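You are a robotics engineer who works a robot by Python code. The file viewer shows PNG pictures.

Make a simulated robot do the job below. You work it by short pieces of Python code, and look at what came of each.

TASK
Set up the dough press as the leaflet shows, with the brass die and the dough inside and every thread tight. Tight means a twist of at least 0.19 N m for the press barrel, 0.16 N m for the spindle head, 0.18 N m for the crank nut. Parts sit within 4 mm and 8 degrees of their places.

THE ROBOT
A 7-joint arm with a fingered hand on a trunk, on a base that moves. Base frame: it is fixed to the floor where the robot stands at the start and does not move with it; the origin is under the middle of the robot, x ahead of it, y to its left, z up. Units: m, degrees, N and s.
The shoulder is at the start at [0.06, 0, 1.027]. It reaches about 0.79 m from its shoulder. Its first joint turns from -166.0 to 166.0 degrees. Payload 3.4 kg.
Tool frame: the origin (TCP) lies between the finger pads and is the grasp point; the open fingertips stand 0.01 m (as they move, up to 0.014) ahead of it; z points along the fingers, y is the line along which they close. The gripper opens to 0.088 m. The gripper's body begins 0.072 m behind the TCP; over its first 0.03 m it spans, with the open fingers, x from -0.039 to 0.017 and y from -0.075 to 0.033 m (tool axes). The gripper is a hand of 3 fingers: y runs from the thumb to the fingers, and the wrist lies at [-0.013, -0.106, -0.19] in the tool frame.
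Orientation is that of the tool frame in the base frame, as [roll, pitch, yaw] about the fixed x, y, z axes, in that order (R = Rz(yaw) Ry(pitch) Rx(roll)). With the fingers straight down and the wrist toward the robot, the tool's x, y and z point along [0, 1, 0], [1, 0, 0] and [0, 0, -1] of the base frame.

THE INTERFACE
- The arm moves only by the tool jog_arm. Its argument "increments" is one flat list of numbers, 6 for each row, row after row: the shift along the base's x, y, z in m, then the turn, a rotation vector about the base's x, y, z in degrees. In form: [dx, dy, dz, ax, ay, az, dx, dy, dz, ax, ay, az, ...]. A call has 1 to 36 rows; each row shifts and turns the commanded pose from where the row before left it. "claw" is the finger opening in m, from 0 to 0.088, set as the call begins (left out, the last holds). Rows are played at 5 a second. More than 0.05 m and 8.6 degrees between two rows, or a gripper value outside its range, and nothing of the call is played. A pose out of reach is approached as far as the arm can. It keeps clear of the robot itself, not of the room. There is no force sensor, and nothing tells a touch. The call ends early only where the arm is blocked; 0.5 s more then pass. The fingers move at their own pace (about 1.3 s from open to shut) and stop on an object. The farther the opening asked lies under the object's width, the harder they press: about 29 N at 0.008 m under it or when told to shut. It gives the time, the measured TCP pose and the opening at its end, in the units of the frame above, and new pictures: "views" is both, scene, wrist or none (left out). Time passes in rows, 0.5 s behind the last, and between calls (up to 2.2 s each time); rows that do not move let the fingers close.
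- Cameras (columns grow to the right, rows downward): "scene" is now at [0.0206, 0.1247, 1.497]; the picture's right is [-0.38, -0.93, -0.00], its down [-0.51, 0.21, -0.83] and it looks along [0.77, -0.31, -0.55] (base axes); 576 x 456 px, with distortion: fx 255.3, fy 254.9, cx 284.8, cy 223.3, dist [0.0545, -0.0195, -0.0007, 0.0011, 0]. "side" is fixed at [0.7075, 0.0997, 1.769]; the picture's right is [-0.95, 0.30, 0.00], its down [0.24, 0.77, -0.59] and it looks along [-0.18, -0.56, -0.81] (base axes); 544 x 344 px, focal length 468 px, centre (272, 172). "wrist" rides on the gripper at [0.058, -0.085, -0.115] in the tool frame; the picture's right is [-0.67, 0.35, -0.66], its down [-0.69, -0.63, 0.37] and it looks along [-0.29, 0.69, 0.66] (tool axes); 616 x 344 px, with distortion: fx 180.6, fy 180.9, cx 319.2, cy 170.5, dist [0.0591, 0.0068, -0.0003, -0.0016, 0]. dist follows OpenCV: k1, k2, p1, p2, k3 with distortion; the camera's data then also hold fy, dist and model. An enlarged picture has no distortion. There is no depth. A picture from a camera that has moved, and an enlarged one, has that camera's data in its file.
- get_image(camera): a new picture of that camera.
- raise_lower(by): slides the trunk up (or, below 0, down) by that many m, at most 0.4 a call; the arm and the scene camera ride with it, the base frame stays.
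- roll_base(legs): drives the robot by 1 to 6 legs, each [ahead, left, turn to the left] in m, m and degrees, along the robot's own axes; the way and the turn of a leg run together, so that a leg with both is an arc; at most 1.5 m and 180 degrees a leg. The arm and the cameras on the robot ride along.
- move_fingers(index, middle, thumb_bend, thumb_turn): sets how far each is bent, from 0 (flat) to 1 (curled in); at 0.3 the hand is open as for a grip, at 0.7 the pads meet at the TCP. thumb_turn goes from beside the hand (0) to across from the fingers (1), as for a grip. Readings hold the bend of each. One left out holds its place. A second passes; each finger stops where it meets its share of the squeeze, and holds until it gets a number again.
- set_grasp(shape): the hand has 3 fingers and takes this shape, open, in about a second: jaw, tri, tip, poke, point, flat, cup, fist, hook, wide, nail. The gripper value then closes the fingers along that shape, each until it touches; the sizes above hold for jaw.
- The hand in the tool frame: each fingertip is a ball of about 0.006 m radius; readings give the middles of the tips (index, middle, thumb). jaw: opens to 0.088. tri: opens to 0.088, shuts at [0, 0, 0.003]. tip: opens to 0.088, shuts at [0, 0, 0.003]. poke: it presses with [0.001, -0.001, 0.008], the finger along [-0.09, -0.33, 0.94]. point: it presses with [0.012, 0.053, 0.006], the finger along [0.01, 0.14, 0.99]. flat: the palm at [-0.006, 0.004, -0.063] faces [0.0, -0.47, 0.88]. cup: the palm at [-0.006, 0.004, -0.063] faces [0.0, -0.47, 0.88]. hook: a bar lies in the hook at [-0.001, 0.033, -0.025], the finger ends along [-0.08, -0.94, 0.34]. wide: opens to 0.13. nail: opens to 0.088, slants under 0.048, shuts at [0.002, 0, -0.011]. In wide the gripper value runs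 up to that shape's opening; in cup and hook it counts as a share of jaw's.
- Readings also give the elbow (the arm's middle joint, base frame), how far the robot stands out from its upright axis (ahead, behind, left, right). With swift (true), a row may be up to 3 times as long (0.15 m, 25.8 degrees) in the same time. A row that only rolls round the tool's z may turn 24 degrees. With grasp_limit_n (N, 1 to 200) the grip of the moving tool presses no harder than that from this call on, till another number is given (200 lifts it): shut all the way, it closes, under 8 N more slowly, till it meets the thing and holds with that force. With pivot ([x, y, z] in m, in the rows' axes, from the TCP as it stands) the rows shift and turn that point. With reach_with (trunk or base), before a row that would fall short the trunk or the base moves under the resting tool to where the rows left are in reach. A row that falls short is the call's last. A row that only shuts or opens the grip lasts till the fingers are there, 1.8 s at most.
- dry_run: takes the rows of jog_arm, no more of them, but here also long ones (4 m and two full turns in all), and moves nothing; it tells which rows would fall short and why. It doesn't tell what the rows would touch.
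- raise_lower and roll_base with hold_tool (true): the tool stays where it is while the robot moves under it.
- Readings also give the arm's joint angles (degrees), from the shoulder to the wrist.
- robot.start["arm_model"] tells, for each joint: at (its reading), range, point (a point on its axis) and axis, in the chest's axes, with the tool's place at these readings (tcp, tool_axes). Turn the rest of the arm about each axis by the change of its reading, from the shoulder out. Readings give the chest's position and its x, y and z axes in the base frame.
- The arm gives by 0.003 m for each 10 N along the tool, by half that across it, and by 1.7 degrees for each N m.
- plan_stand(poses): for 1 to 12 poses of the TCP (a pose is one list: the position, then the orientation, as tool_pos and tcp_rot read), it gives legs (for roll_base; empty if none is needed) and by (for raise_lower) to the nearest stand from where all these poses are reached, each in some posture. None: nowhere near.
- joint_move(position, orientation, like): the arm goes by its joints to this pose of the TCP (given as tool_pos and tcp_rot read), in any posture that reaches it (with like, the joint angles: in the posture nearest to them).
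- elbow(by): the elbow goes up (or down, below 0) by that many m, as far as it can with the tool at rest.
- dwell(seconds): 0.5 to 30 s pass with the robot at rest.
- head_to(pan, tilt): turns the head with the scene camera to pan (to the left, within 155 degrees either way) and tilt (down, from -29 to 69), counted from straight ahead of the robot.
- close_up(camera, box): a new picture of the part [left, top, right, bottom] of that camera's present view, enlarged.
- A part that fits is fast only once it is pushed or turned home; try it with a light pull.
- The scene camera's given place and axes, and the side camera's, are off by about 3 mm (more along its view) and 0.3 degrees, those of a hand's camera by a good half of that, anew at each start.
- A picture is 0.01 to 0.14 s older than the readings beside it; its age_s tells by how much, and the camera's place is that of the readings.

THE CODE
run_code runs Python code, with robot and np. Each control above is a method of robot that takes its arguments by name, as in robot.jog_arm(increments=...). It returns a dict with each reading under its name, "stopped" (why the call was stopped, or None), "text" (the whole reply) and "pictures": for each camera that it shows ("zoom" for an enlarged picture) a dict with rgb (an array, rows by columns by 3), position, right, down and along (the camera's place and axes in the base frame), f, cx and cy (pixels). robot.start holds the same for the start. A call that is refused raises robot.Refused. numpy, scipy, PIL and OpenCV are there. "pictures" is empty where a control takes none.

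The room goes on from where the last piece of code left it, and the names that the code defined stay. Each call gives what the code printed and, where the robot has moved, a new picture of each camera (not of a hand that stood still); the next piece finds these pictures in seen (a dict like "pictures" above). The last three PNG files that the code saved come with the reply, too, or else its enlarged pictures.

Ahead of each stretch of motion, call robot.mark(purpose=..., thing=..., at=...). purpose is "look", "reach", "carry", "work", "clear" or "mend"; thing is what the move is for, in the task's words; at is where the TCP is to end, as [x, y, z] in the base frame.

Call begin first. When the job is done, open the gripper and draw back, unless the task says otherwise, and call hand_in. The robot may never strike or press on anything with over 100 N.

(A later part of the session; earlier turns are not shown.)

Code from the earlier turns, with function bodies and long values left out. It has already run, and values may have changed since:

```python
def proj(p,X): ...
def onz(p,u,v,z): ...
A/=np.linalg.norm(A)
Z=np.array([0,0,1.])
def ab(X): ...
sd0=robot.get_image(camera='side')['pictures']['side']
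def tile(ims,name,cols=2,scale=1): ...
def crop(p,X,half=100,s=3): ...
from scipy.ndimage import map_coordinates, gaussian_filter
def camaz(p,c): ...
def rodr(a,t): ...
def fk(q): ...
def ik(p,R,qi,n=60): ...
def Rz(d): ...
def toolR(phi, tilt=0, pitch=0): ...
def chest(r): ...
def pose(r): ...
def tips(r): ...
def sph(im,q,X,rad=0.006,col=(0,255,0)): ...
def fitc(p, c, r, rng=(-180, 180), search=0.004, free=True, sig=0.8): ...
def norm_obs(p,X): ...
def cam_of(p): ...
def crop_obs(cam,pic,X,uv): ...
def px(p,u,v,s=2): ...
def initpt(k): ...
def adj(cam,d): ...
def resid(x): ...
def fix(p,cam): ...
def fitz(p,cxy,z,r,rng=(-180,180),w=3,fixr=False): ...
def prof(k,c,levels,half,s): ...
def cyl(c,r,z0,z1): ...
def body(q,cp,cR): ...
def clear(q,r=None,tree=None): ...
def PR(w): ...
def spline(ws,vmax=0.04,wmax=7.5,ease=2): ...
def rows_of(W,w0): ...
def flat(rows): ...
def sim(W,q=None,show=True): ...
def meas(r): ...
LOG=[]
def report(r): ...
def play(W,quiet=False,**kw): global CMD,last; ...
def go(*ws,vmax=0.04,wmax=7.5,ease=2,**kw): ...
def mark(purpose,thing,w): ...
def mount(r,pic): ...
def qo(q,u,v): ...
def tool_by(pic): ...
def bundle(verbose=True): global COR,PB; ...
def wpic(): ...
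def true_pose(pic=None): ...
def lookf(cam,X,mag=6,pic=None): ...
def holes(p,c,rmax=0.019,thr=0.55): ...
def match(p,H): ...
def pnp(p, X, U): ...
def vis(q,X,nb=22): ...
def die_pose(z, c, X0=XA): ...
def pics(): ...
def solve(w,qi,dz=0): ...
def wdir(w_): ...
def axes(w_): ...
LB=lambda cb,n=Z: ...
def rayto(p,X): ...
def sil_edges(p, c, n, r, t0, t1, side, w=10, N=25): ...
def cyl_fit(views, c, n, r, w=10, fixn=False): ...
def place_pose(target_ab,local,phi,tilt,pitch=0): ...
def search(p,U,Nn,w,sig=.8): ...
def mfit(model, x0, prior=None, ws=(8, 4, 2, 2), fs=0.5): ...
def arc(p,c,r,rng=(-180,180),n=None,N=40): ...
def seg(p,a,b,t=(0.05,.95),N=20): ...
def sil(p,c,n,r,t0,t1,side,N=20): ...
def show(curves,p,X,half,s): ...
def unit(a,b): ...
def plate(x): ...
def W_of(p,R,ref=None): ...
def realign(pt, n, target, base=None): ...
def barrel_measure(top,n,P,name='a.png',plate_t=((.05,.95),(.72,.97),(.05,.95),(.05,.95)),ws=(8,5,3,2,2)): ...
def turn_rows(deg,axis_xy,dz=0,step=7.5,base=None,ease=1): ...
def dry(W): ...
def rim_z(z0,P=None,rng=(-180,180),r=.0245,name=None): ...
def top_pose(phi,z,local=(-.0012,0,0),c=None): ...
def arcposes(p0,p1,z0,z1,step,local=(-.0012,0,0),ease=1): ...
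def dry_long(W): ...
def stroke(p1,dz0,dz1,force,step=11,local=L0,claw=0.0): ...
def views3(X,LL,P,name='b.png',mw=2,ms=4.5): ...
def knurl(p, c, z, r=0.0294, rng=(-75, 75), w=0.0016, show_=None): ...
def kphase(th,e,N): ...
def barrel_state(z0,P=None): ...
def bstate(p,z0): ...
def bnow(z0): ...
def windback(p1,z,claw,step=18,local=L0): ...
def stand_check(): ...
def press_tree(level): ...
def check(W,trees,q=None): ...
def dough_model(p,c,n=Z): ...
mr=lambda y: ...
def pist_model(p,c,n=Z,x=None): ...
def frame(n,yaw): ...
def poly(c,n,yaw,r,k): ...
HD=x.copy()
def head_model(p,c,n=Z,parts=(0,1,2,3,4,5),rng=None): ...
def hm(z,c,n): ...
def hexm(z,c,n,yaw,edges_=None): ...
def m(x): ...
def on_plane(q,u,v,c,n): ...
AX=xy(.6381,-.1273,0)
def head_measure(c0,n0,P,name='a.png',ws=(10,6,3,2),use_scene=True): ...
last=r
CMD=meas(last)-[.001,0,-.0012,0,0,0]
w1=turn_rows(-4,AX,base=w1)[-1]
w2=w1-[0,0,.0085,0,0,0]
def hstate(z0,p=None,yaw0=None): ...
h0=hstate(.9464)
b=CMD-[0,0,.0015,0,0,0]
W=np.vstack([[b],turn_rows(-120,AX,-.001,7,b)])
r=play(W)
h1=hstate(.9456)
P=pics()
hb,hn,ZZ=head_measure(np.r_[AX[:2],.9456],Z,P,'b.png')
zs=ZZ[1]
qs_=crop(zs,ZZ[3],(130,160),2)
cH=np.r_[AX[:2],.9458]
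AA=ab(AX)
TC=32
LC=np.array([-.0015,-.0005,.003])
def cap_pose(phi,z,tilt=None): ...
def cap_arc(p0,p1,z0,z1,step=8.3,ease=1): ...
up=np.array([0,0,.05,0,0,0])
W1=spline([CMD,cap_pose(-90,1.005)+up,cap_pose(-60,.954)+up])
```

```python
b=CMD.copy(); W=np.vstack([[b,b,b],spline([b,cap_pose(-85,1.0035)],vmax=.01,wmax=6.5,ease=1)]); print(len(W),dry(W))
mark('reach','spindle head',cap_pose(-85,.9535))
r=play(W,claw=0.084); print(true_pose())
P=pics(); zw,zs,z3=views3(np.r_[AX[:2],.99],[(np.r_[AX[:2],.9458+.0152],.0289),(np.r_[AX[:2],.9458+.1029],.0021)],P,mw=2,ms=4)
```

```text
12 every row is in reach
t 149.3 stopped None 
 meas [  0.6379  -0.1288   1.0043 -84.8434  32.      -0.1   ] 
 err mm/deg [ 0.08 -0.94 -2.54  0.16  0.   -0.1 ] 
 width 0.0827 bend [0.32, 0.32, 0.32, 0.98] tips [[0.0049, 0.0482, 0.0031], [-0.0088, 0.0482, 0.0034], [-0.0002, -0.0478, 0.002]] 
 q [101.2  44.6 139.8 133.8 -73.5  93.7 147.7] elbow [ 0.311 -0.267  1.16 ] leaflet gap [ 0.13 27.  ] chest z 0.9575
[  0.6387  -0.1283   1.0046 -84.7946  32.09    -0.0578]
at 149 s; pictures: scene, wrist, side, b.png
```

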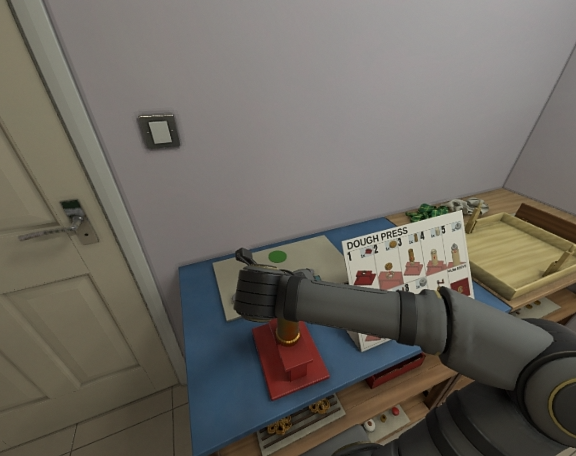

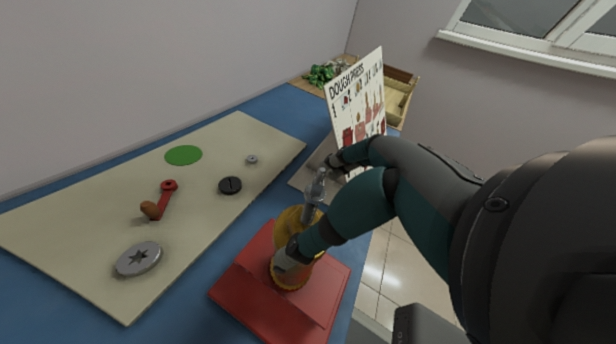

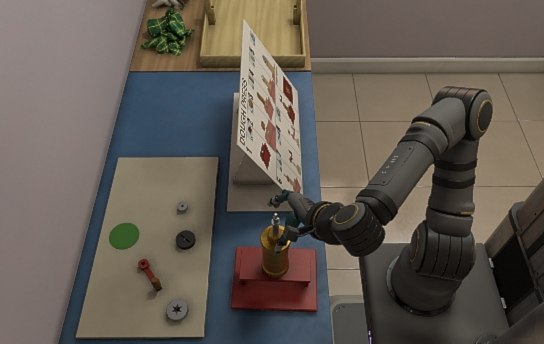

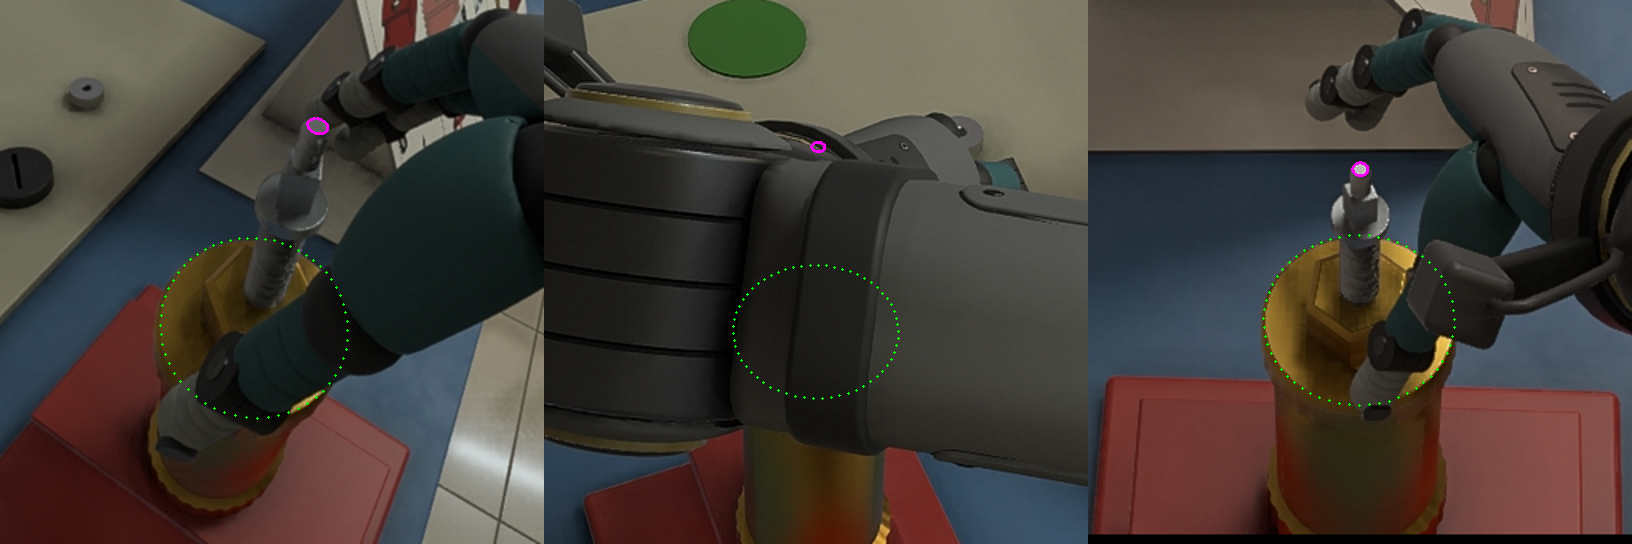

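```python
def sq_state(z0,cam='side',pic=None):
    # spindle tip height (on the press axis) and the square's angle, from a fixed camera
    X=np.r_[AX[:2],z0+.09]; p=lookf(cam,X,6,pic or (sd0 if cam=='side' else None))
    d=np.cross(Z,(p['position']-X)); d/=np.linalg.norm(d)
    m=lambda x:[arc(p,AX+d*x[1]+Z*(x[0]+.1029),.0021),arc(p,AX+d*x[1]+Z*(x[0]+.0774),.0082,(-110,110))]
    x,info=mfit(m,[z0,0],ws=(4,2,2)); c=AX+d*x[1]+Z*x[0]
    return x,info,c,p
x,info,c_,p_=sq_state(.9458); print(x,info); SQ0=(c_,p_)
def sqim(c,p,yaw=None,s=6):
    cur=[arc(p,c+Z*.1029,.0021),arc(p,c+Z*.0774,.0082,(-110,110))]
    if yaw is not None:
        for K in (poly(c+Z*.0895,Z,yaw+45,.0057,4),poly(c+Z*.0774,Z,yaw+45,.0057,4)): cur+=[seg(p,K[i],K[(i+1)%4],(0,1),6) for i in range(4)]
    return show(cur,p,c+Z*.088,(45,55),s)
r=robot.raise_lower(by=-0.048); last=r; CMD[2]-=.048; report(r); print(true_pose())
P=pics(); zw,zs,z3=views3(np.r_[AX[:2],.99],[(np.r_[AX[:2],.9458+.0152],.0289),(np.r_[AX[:2],.9458+.1029],.0021)],P,mw=2,ms=4)
tile([sqim(c_,p_,11-77)],'a.png',1)
W2=cap_arc(CMD[3],75,.9555,.9555); W3=cap_arc(75,-145,.9555,.9535); print(dry_long(W2),'|',dry_long(np.vstack([W2,W3]))); qs=check(np.vstack([W2,W3]),[])
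```

```text
[0.9459 0.0002] [(40, 0.25), (40, 0.25)]
t 150.4 stopped None 
 meas [  0.6384  -0.1288   0.9564 -84.8434  32.      -0.1   ] 
 err mm/deg [ 0.62 -0.98 -2.44  0.16  0.   -0.1 ] 
 width 0.0827 bend [0.32, 0.32, 0.32, 0.98] tips [[0.0049, 0.0482, 0.0031], [-0.0088, 0.0482, 0.0034], [-0.0002, -0.0478, 0.002]] 
 q [101.4  44.4 139.9 133.6 -73.3  93.6 147.5] elbow [ 0.31  -0.265  1.115] leaflet gap [ 0.123 27.   ] chest z 0.9082
[  0.6396  -0.1293   0.9577 -84.823   31.9652  -0.0915]
every row is in reach | every row is in reach
49 q end [110.  -7. 127. 102. -32. 103. 172.] leaflet (0.033, 14, 20) every row is in reach
at 150 s; pictures: scene, wrist, side, b.png, a.png
```

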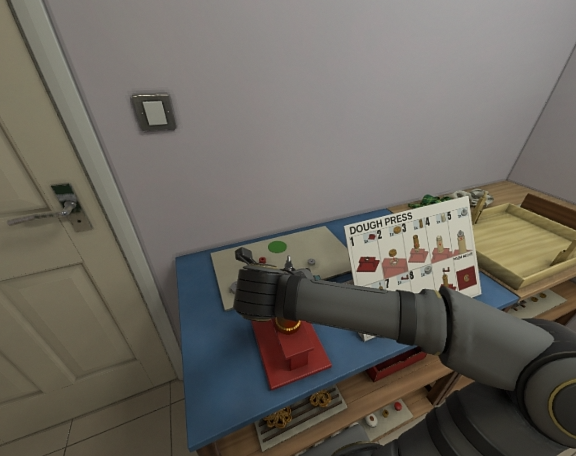

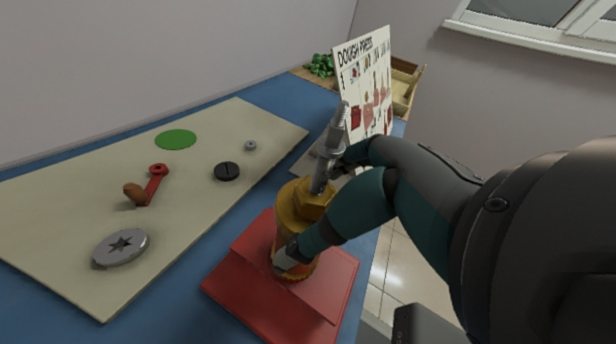

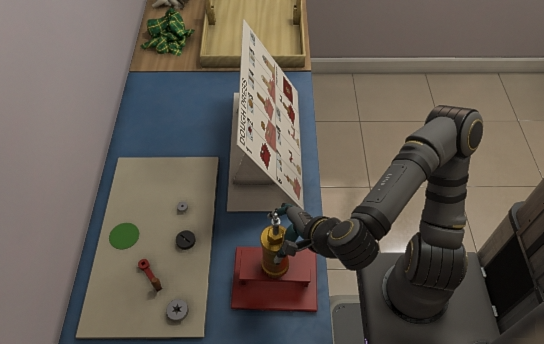

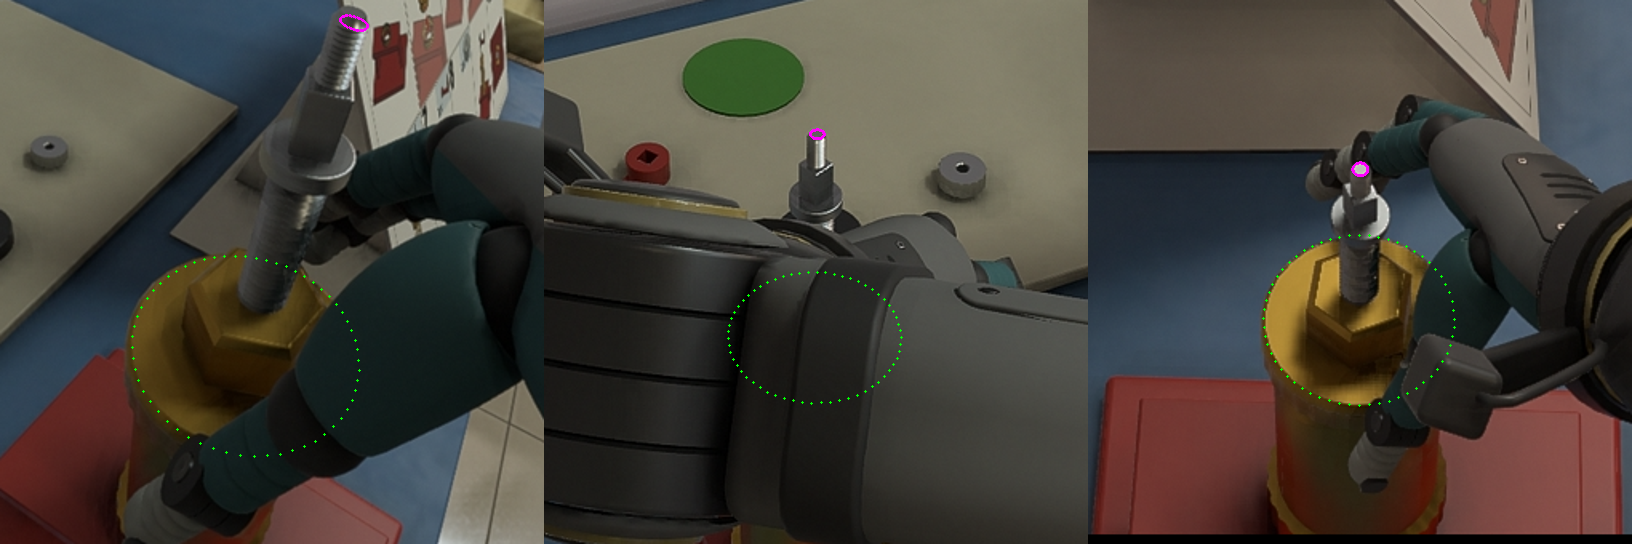

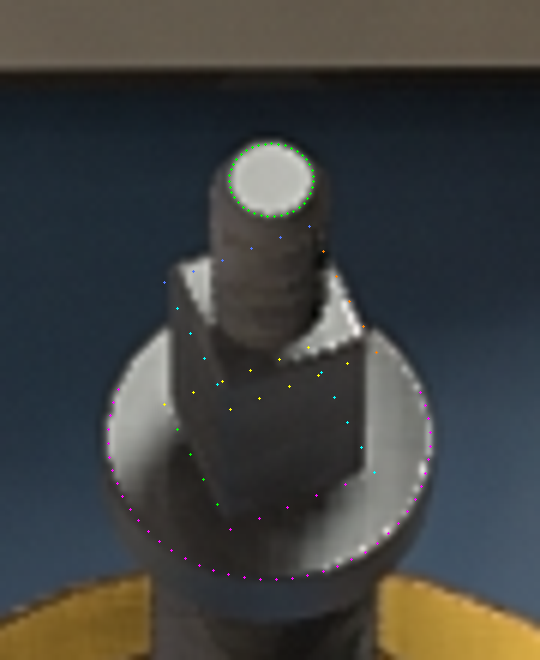

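```python
W=cap_arc(CMD[3],72,.9555,.9555); mark('work','spindle head',W[-1]); r=play(W)
P=pics(); zw,zs,z3=views3(np.r_[AX[:2],.99],[(np.r_[AX[:2],.9459+.0152],.0289),(np.r_[AX[:2],.9459+.1029],.0021)],P,mw=2,ms=4)
W3=cap_arc(72,-145,.955,.9532); print(len(W3),dry(W3))
```

```text
t 154.9 stopped None 
 meas [ 0.6392 -0.127   0.9554 72.4566 31.8    -0.4   ] 
 err mm/deg [ 0.68 -0.07 -3.44  0.46 -0.2  -0.4 ] 
 width 0.0827 bend [0.32, 0.32, 0.32, 0.98] tips [[0.0049, 0.0482, 0.0031], [-0.0088, 0.0482, 0.0034], [-0.0002, -0.0478, 0.002]] 
 q [ 69.2  79.5 114.9  84.7 -31.3 104.9 -23.3] elbow [ 0.441 -0.325  0.971] leaflet gap [ 0.042 15.   ] chest z 0.9088
28 every row is in reach
at 155 s; pictures: scene, wrist, side, b.png
```

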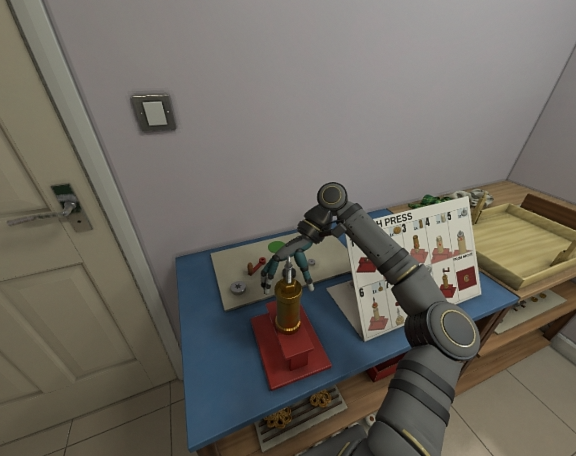

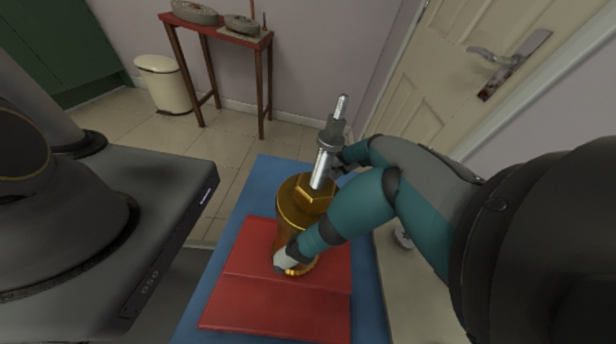

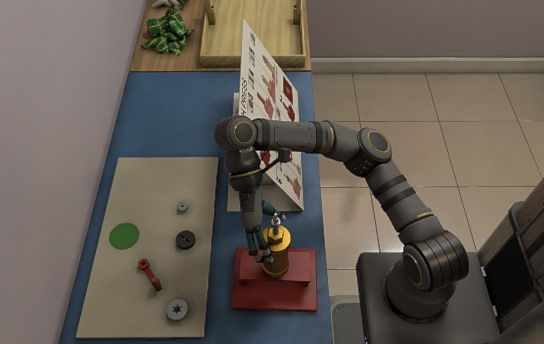

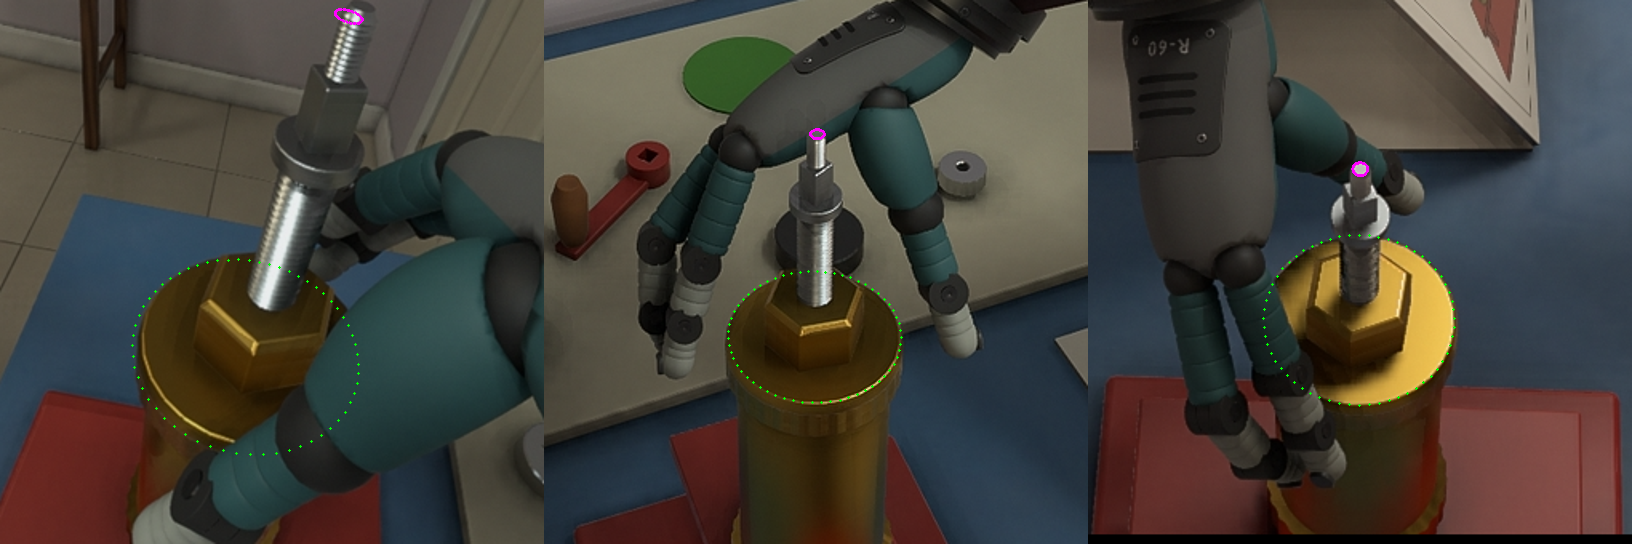

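```python
def sq_yaw(c,p):
    im=gaussian_filter(np.asarray(p['rgb'],float),(.6,.6,0)); best=None
    def m(x):
        out=[]; T=poly(c+Z*.0893,Z,x[0]*1000+45,.0053,4); U=poly(c+Z*.0774,Z,x[0]*1000+45,.0053,4); v=p['position']-c; v[2]=0; v/=np.linalg.norm(v)
        for i in range(4):
            nn=(T[i]+T[(i+1)%4])/2-c; nn[2]=0; nn/=np.linalg.norm(nn)
            if nn@v>0: out+=[(T[i],T[(i+1)%4]),(U[i],U[(i+1)%4]),(T[i],U[i]),(T[(i+1)%4],U[(i+1)%4])]
        return out
    gy,gx=np.gradient(im,axis=(0,1)); sc=[]; ys=np.arange(0,90,1.)
    for y in ys:
        tot=[]
        for a,b in m([y/1000]):
            u=proj(p,np.linspace(a,b,12)[1:-1]); t=u[-1]-u[0]; L=np.linalg.norm(t); t/=L
            g=np.stack([map_coordinates(gx[...,k],[u[:,1]-.5,u[:,0]-.5],order=1)*t[1]-map_coordinates(gy[...,k],[u[:,1]-.5,u[:,0]-.5],order=1)*t[0] for k in range(3)],1)
            tot.append(np.sqrt(np.linalg.norm(g,axis=1)).mean()*L)
        sc.append(np.sum(tot))
    return ys[int(np.argmax(sc))]
def sqim(c,p,yaw=None,s=5):
    cur=[arc(p,c+Z*.1029,.0021),arc(p,c+Z*.0774,.0082,(-110,110))]
    if yaw is not None:
        for K in (poly(c+Z*.0893,Z,yaw+45,.0053,4),poly(c+Z*.0774,Z,yaw+45,.0053,4)): cur+=[seg(p,K[i],K[(i+1)%4],(0,1),6) for i in range(4)]
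    return show(cur,p,c+Z*.088,(45,55),s)
def head_now(z0):
    ims=[];out=[]
    for cam in ('side','scene'):
        x,info,c,p=sq_state(z0,cam); y=sq_yaw(c,p); print(cam,x.round(5),info,'yaw mod 90',y); ims.append(sqim(c,p,y)); out.append((x[0],y,c,p))
    tile(ims,'a.png'); return out
hs0=head_now(.9459)
b=cap_pose(72,.9565); W=np.vstack([[b,b],cap_arc(72,-143,.956,.9542)])
r=play(W,claw=0.0,grasp_limit_n=9)
hs1=head_now(.9442)
P=pics(); zw,zs,z3=views3(np.r_[AX[:2],.99],[(np.r_[AX[:2],.9442+.0152],.0289)],P,mw=2,ms=4)
```

```text
side [0.9459 0.0002] [(40, 0.25), (38, 0.37)] yaw mod 90 23.0
scene [ 0.9459 -0.0002] [(37, 0.23), (38, 0.79)] yaw mod 90 20.0
t 161.4 stopped None 
 meas [   0.6382   -0.126     0.9536 -142.9434   32.        0.2   ] 
 err mm/deg [ 0.67  1.39 -3.94  0.06  0.    0.2 ] 
 width 0.0545 bend [0.46, 0.46, 0.45, 1.0] tips [[0.005, 0.0328, 0.0024], [-0.0109, 0.0313, 0.0012], [-0.0011, -0.0341, 0.0035]] 
 q [101.4  -7.1 118.2 103.5 -32.3 100.6 171.4] elbow [ 0.358 -0.058  1.166] leaflet gap [ 0.152 27.   ] chest z 0.907
side [0.9445 0.0001] [(40, 0.24), (35, 0.29)] yaw mod 90 13.0
scene [ 0.9443 -0.0002] [(37, 0.5), (16, 0.74)] yaw mod 90 14.0
at 161 s; pictures: scene, wrist, side, a.png, b.png
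```

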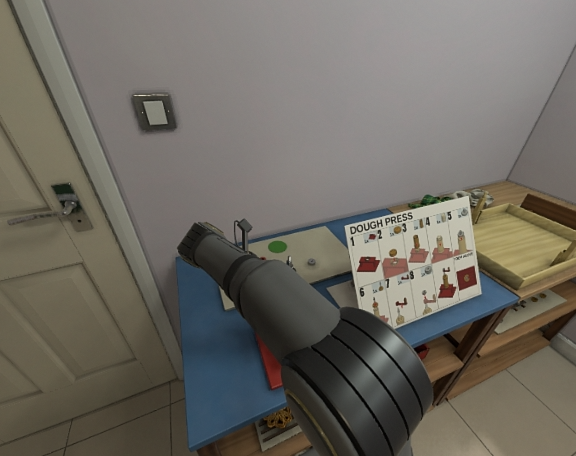

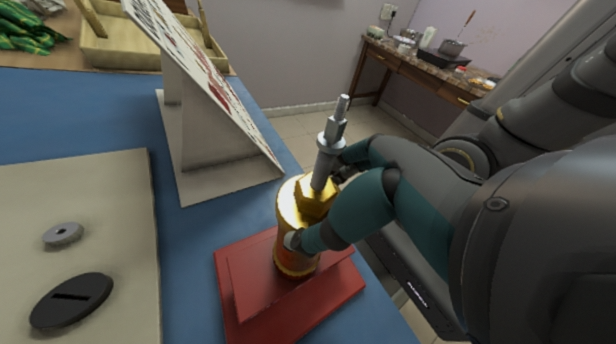

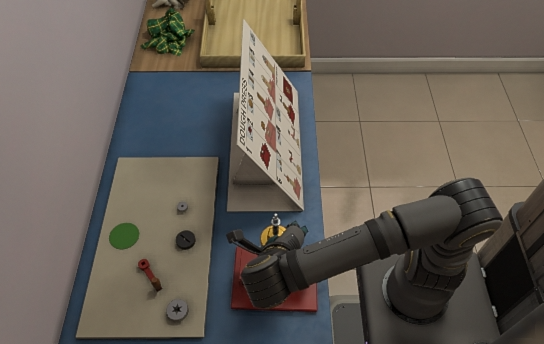

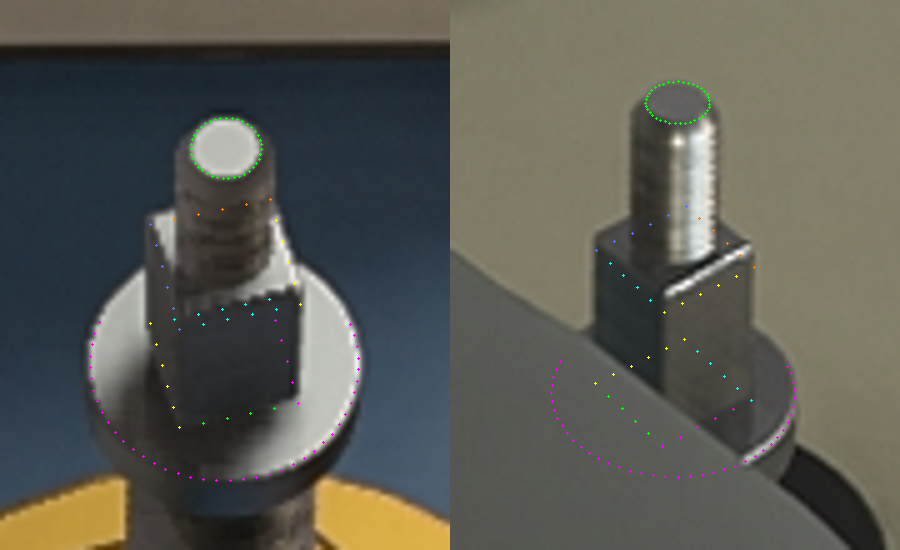

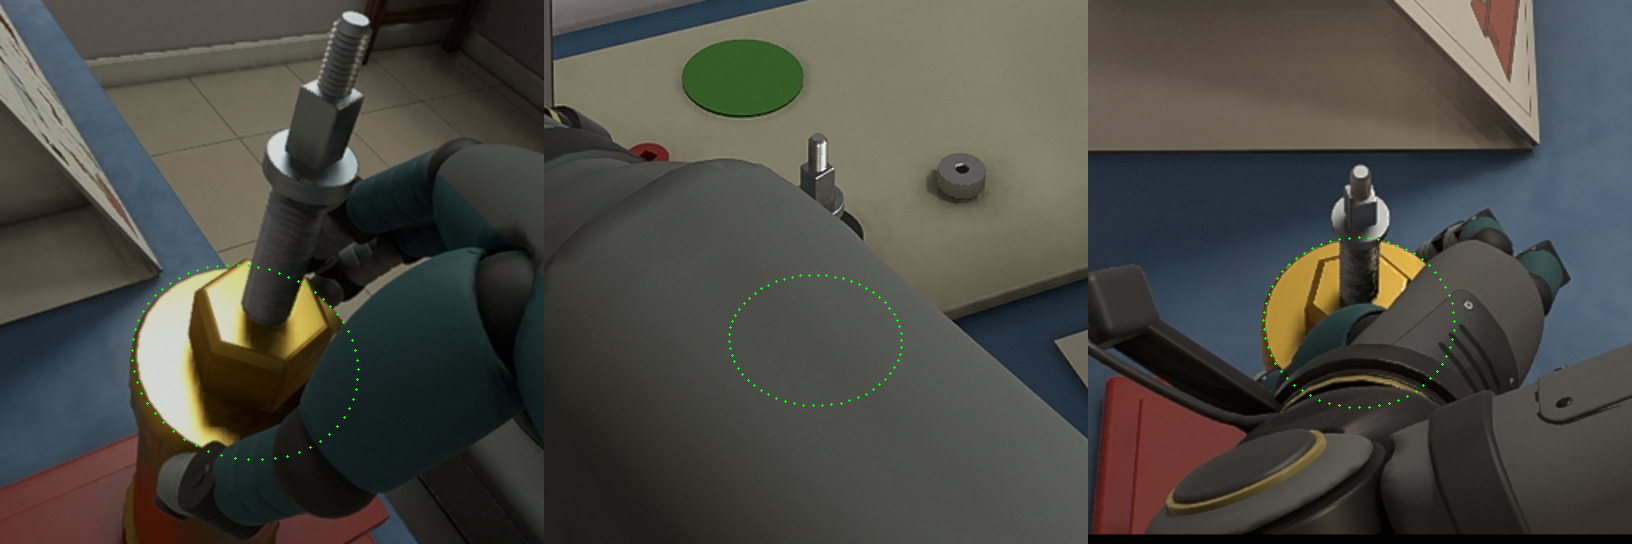

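```python
def head_stroke(zc,p0=72,p1=-143,force=9,back=True):
    if back:
        b=CMD.copy(); W=np.vstack([[b,b],cap_arc(b[3],p0,b[2]-.0033,zc+.011)]); mark('work','spindle head',W[-1]); r=play(W,claw=0.080,quiet=True)
        if r['stopped']: return
    b=CMD.copy(); W=np.vstack([[b,b],cap_arc(b[3],p1,b[2]-.0033,b[2]-.0033+(p1-b[3])/360*.003)]); r=play(W,claw=0.0,grasp_limit_n=force)
head_stroke(.9444)
hs2=head_now(.9427); print((hs1[0][1]-hs2[0][1])%90,215%90)
```

```text
t 177.6 stopped None 
 meas [   0.6385   -0.126     0.9515 -142.9434   32.1       0.3   ] 
 err mm/deg [ 0.98  1.38 -5.49  0.06  0.1   0.3 ] 
 width 0.0587 bend [0.4, 0.46, 0.47, 1.0] tips [[0.0048, 0.0366, 0.005], [-0.0108, 0.0332, 0.0031], [-0.0013, -0.0326, 0.0018]] 
 q [ 95.2 -66.9  69.5 103.8  15.6  92.4 121.1] elbow [0.376 0.129 1.02 ] leaflet gap [ 0.151 27.   ] chest z 0.9086
side [0.9428 0.0002] [(40, 0.23), (37, 0.26)] yaw mod 90 74.0
scene [ 0.9425 -0.0002] [(35, 0.3), (39, 0.7)] yaw mod 90 73.0
29.0 35
at 178 s; pictures: scene, wrist, side, a.png
```

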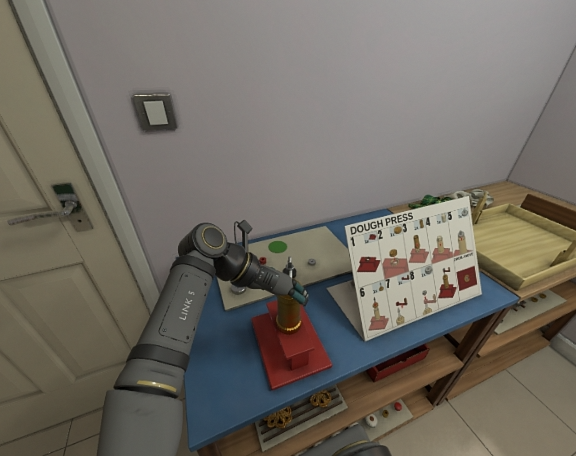

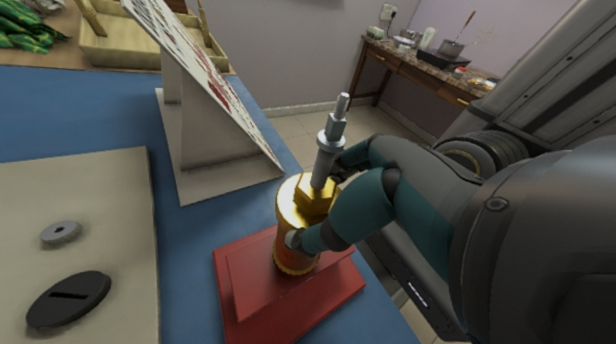

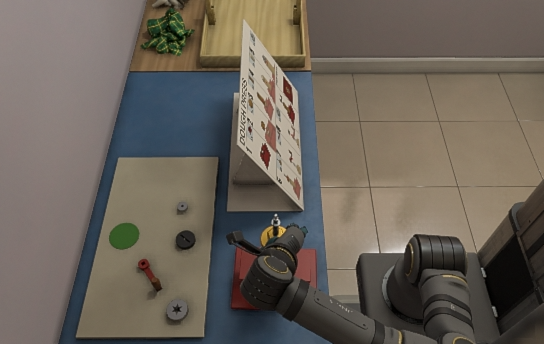

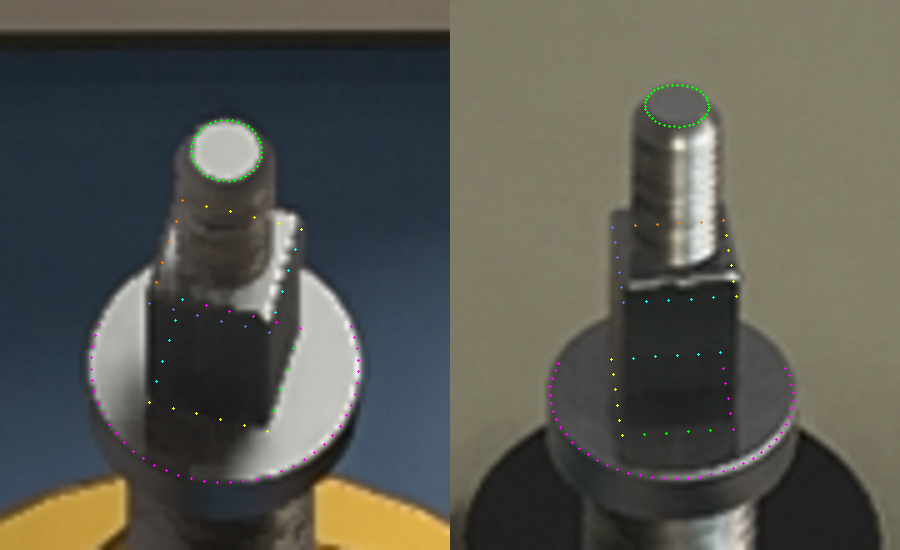

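```python
CMD[2]-=.004   # re-base my bookkeeping on the measured height
b=CMD.copy(); Wb=cap_arc(b[3],72,b[2]-.0033,.9427+.0095); W3=cap_arc(72,-143,.9522,.9505)
print(dry(Wb)); qs=check(np.vstack([Wb,W3]),[]); cp,cR=chest(last)
for q in qs[:len(Wb):3]: print(q.round(0),ab(cR@fk(q)[2][3]+cp).round(2),np.round(clear(q),3))
```

```text
every row is in reach
54 q end [ 94. -65.  70. 104.  14.  92. 122.] leaflet (0.048, 18, 25) every row is in reach
[ 92. -66.  68. 107.  15.  89. 118.] [0.36 0.13 1.02] [ 0.148 27.   ]
[ 76. -63.  60. 121.  13.  70. 103.] [0.29 0.13 1.04] [ 0.132 27.   ]
[ 59. -57.  48. 133.  13.  52.  83.] [0.24 0.09 1.07] [ 0.124 27.   ]
[ 41. -49.  29. 140.  13.  38.  57.] [0.2  0.03 1.1 ] [ 0.117 25.   ]
[ 18. -40.   1. 140.  17.  34.  24.] [ 0.19 -0.06  1.13] [ 0.12 25.  ]
[ -4. -33. -25. 133.  25.  42. -10.] [ 0.21 -0.12  1.15] [ 0.124 24.   ]
[-21. -21. -46. 121.  34.  60. -38.] [ 0.26 -0.15  1.16] [ 0.106 21.   ]
[-32.   1. -65. 107.  47.  87. -65.] [ 0.36 -0.11  1.17] [ 0.078 20.   ]
[-23.  22. -61.  92.  53. 111. -86.] [ 0.44 -0.08  1.14] [ 0.05 18.  ]
at 178 s; pictures: scene, wrist, side
```

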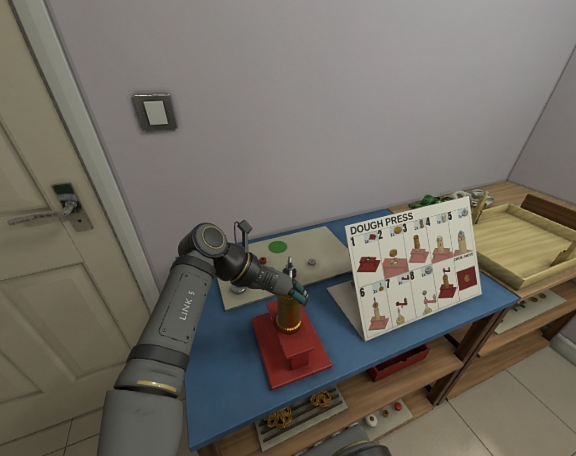

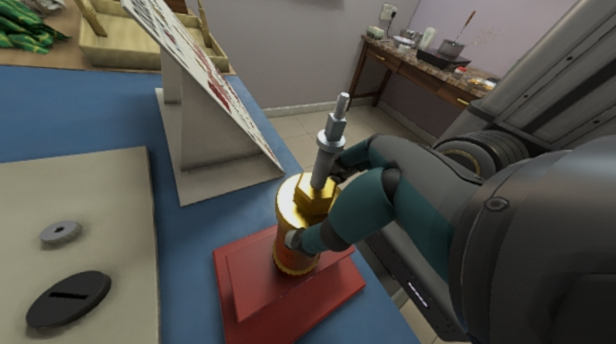

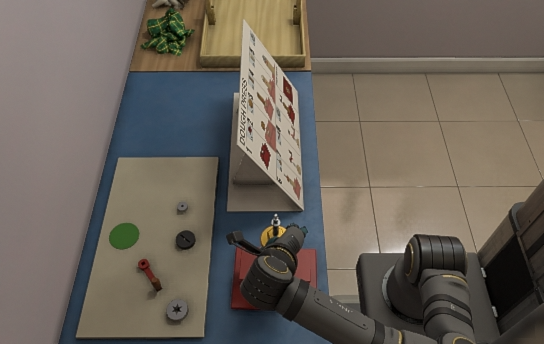

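```python
head_stroke(.9427-.0015,72,-36)
hs3=head_now(.9418); d=(hs2[0][1]-hs3[0][1])%90; print('turned',d,'expected',108%90,'sank',hs2[0][0]-hs3[0][0])
if abs(last['fingertips'][2][0])<.003 and abs(d-16)<9 and not last['stopped']:
    b=CMD.copy(); r=play(cap_arc(b[3],-143,b[2]-.0033,b[2]-.0042))
    hs4=head_now(.941); print('turned',(hs3[0][1]-hs4[0][1])%90,'expected',107%90,'sank',hs3[0][0]-hs4[0][0])
```

```text
t 192.7 stopped None 
 meas [  0.6381  -0.1284   0.9533 -35.6434  32.1     -0.4   ] 
 err mm/deg [-0.21 -0.54 -1.38  0.36  0.1  -0.4 ] 
 width 0.053 bend [0.46, 0.46, 0.47, 0.99] tips [[0.0054, 0.0326, 0.0043], [-0.0077, 0.0328, 0.0033], [0.0004, -0.0336, 0.002]] 
 q [ 79.8 -54.7  36.3 140.1  71.7  65.  -20.9] elbow [0.301 0.099 1.083] leaflet gap [ 0.121 25.   ] chest z 0.9091
side [0.9418 0.0001] [(40, 0.25), (39, 0.25)] yaw mod 90 59.0
scene [ 0.9416 -0.0004] [(37, 0.38), (38, 0.84)] yaw mod 90 59.0
turned 15.0 expected 18 sank 0.0010127378941378051
t 196.0 stopped None 
 meas [   0.6391   -0.1266    0.9507 -142.8434   32.1       0.    ] 
 err mm/deg [ 1.61  0.74 -3.12  0.16  0.1   0.  ] 
 width 0.0554 bend [0.45, 0.46, 0.45, 0.99] tips [[0.0045, 0.033, 0.0045], [-0.01, 0.0335, 0.0036], [-0.0009, -0.0339, 0.0034]] 
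 q [ 96.1 -68.5  68.8 103.7  16.7  92.7 119.7] elbow [0.375 0.132 1.019] leaflet gap [ 0.151 27.   ] chest z 0.9087
side [0.941  0.0001] [(40, 0.24), (39, 0.26)] yaw mod 90 52.0
scene [ 0.9408 -0.0001] [(37, 0.57), (38, 0.58)] yaw mod 90 40.0
turned 7.0 expected 17 sank 0.0008632165209129239
at 196 s; pictures: scene, wrist, side, a.png
```

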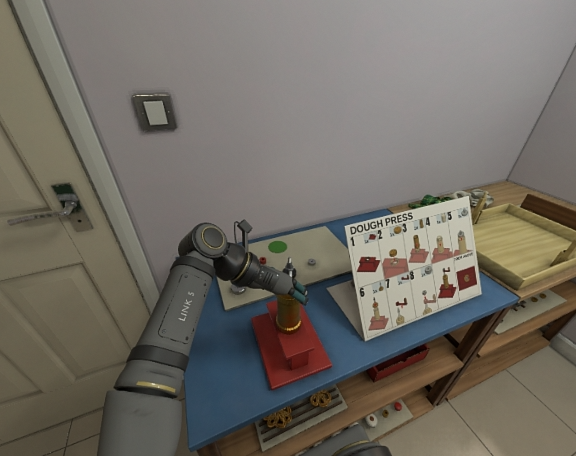

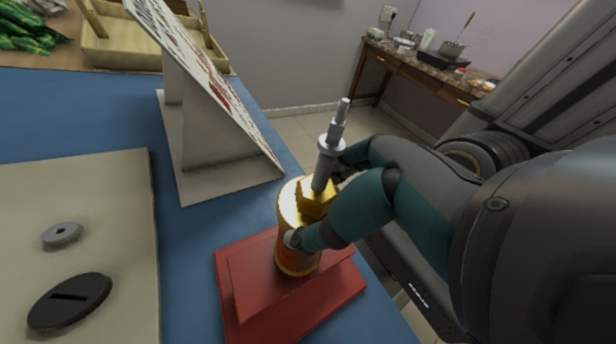

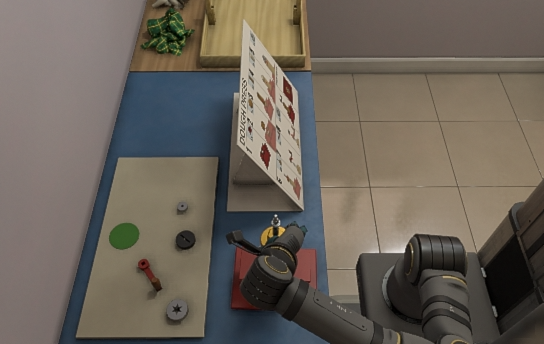

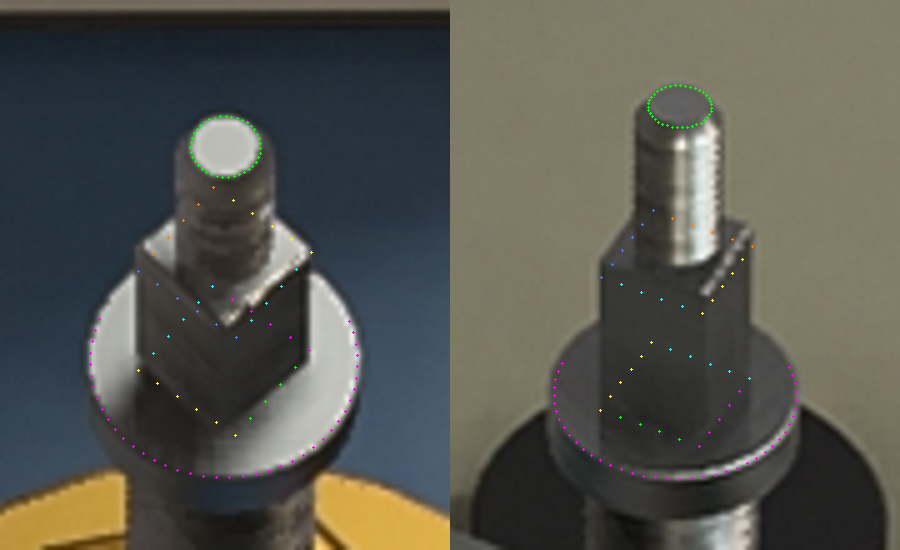

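```python
import inspect
SQT=.0905
def sq_yaw(c,p):
    im=gaussian_filter(np.asarray(p['rgb'],float),(.6,.6,0))
    def m(y):
        out=[]; T=poly(c+Z*SQT,Z,y+45,.0053,4); U=poly(c+Z*.0778,Z,y+45,.0053,4); v=p['position']-c; v[2]=0; v/=np.linalg.norm(v)
        for i in range(4):
            nn=(T[i]+T[(i+1)%4])/2-c; nn[2]=0; nn/=np.linalg.norm(nn)
            if nn@v>0: out+=[(T[i],T[(i+1)%4]),(U[i],U[(i+1)%4]),(T[i],U[i]),(T[(i+1)%4],U[(i+1)%4])]
        return out
    gy,gx=np.gradient(im,axis=(0,1)); sc=[]; ys=np.arange(0,90,.5)
    for y in ys:
        tot=[];Ls=[]
        for a,b in m(y):
            u=proj(p,np.linspace(a,b,12)[1:-1]); t=u[-1]-u[0]; L=np.linalg.norm(t); t/=L
            g=np.stack([map_coordinates(gx[...,k],[u[:,1]-.5,u[:,0]-.5],order=1)*t[1]-map_coordinates(gy[...,k],[u[:,1]-.5,u[:,0]-.5],order=1)*t[0] for k in range(3)],1)
            tot.append(np.sqrt(np.linalg.norm(g,axis=1)).mean()*L);Ls.append(L)
        sc.append(np.sum(tot))
    return ys[int(np.argmax(sc))]
def sqim(c,p,yaw=None,s=5):
    cur=[arc(p,c+Z*.1029,.0021),arc(p,c+Z*.0774,.0082,(-110,110))]
    if yaw is not None:
        for K in (poly(c+Z*SQT,Z,yaw+45,.0053,4),poly(c+Z*.0778,Z,yaw+45,.0053,4)): cur+=[seg(p,K[i],K[(i+1)%4],(0,1),6) for i in range(4)]
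    return show(cur,p,c+Z*.088,(45,55),s)
hs4=head_now(.941)
head_stroke(.9409-.0005,72,-60)
hs5=head_now(.9399); d=(hs4[1][1]-hs5[1][1])%90; print('turned',d,'expected',132%90,'sank',hs4[0][0]-hs5[0][0]); print(bnow(.9476)[0])
```

```text
side [0.941  0.0001] [(40, 0.24), (39, 0.25)] yaw mod 90 41.5
scene [ 0.9409 -0.0001] [(36, 0.41), (38, 0.59)] yaw mod 90 41.5
t 211.6 stopped None 
 meas [  0.6369  -0.1269   0.9504 -59.8434  32.      -0.1   ] 
 err mm/deg [-1.18  1.01 -3.28  0.16  0.   -0.1 ] 
 width 0.0585 bend [0.41, 0.46, 0.46, 1.0] tips [[0.0049, 0.036, 0.0055], [-0.0109, 0.0316, 0.0025], [-0.0013, -0.0345, 0.0022]] 
 q [ 77.9 -70.2  40.8 141.4  62.9  59.1  12.9] elbow [0.292 0.136 1.02 ] leaflet gap [ 0.117 25.   ] chest z 0.9096
side [0.9399 0.    ] [(40, 0.25), (37, 0.26)] yaw mod 90 89.0
scene [ 0.9397 -0.0001] [(35, 0.44), (37, 0.65)] yaw mod 90 0.5
turned 41.0 expected 42 sank 0.0010570546010623127
(array([ 0.9476, -0.0004]), [(60, 0.01)], (np.float64(1.4867317778484277), np.float64(0.26821698495092045)))
at 212 s; pictures: scene, wrist, side, a.png
```

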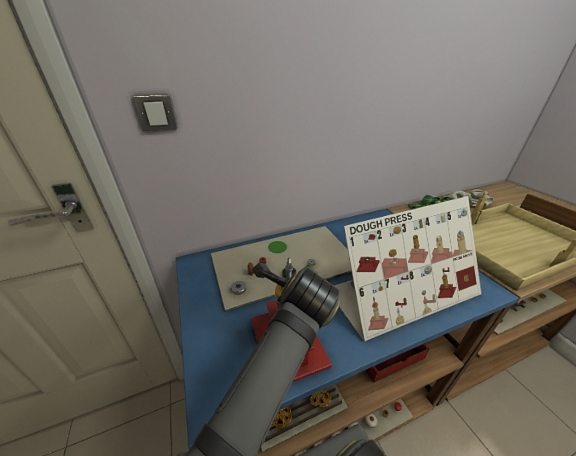

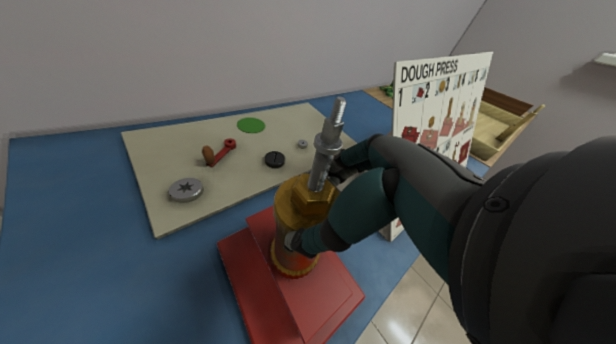

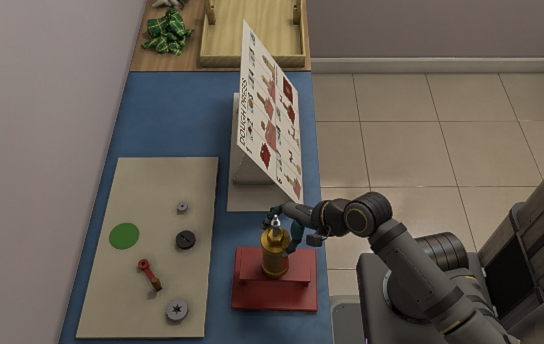

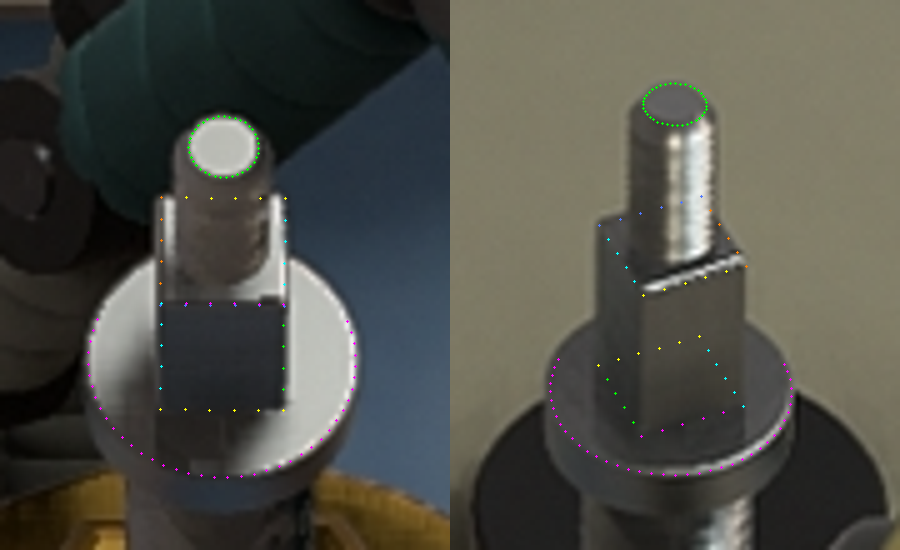

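```python
b=CMD.copy(); W=cap_arc(b[3],-148,b[2]-.0033,b[2]-.0038,step=7); print(dry(W)); r=play(W)
hs6=head_now(.9392); print('turned',(hs5[1][1]-hs6[1][1])%90,'expected',88,'sank',hs5[0][0]-hs6[0][0])
```

```text
every row is in reach
t 214.9 stopped None 
 meas [   0.6403   -0.1252    0.9492 -147.3434   32.1      -0.1   ] 
 err mm/deg [ 2.83  2.12 -4.02  0.66  0.1  -0.1 ] 
 width 0.0585 bend [0.41, 0.45, 0.46, 1.0] tips [[0.0049, 0.036, 0.0055], [-0.0097, 0.0328, 0.0027], [-0.0009, -0.0328, 0.0021]] 
 q [ 97.8 -66.2  71.4 101.2  15.   95.5 124.7] elbow [0.387 0.124 1.024] leaflet gap [ 0.154 27.   ] chest z 0.9079
side [0.9393 0.0002] [(40, 0.24), (35, 0.25)] yaw mod 90 15.5
scene [ 0.9388 -0.0001] [(37, 0.55), (37, 0.46)] yaw mod 90 14.0
turned 76.5 expected 88 sank 0.0006007806673391514
at 215 s; pictures: scene, wrist, side, a.png
```

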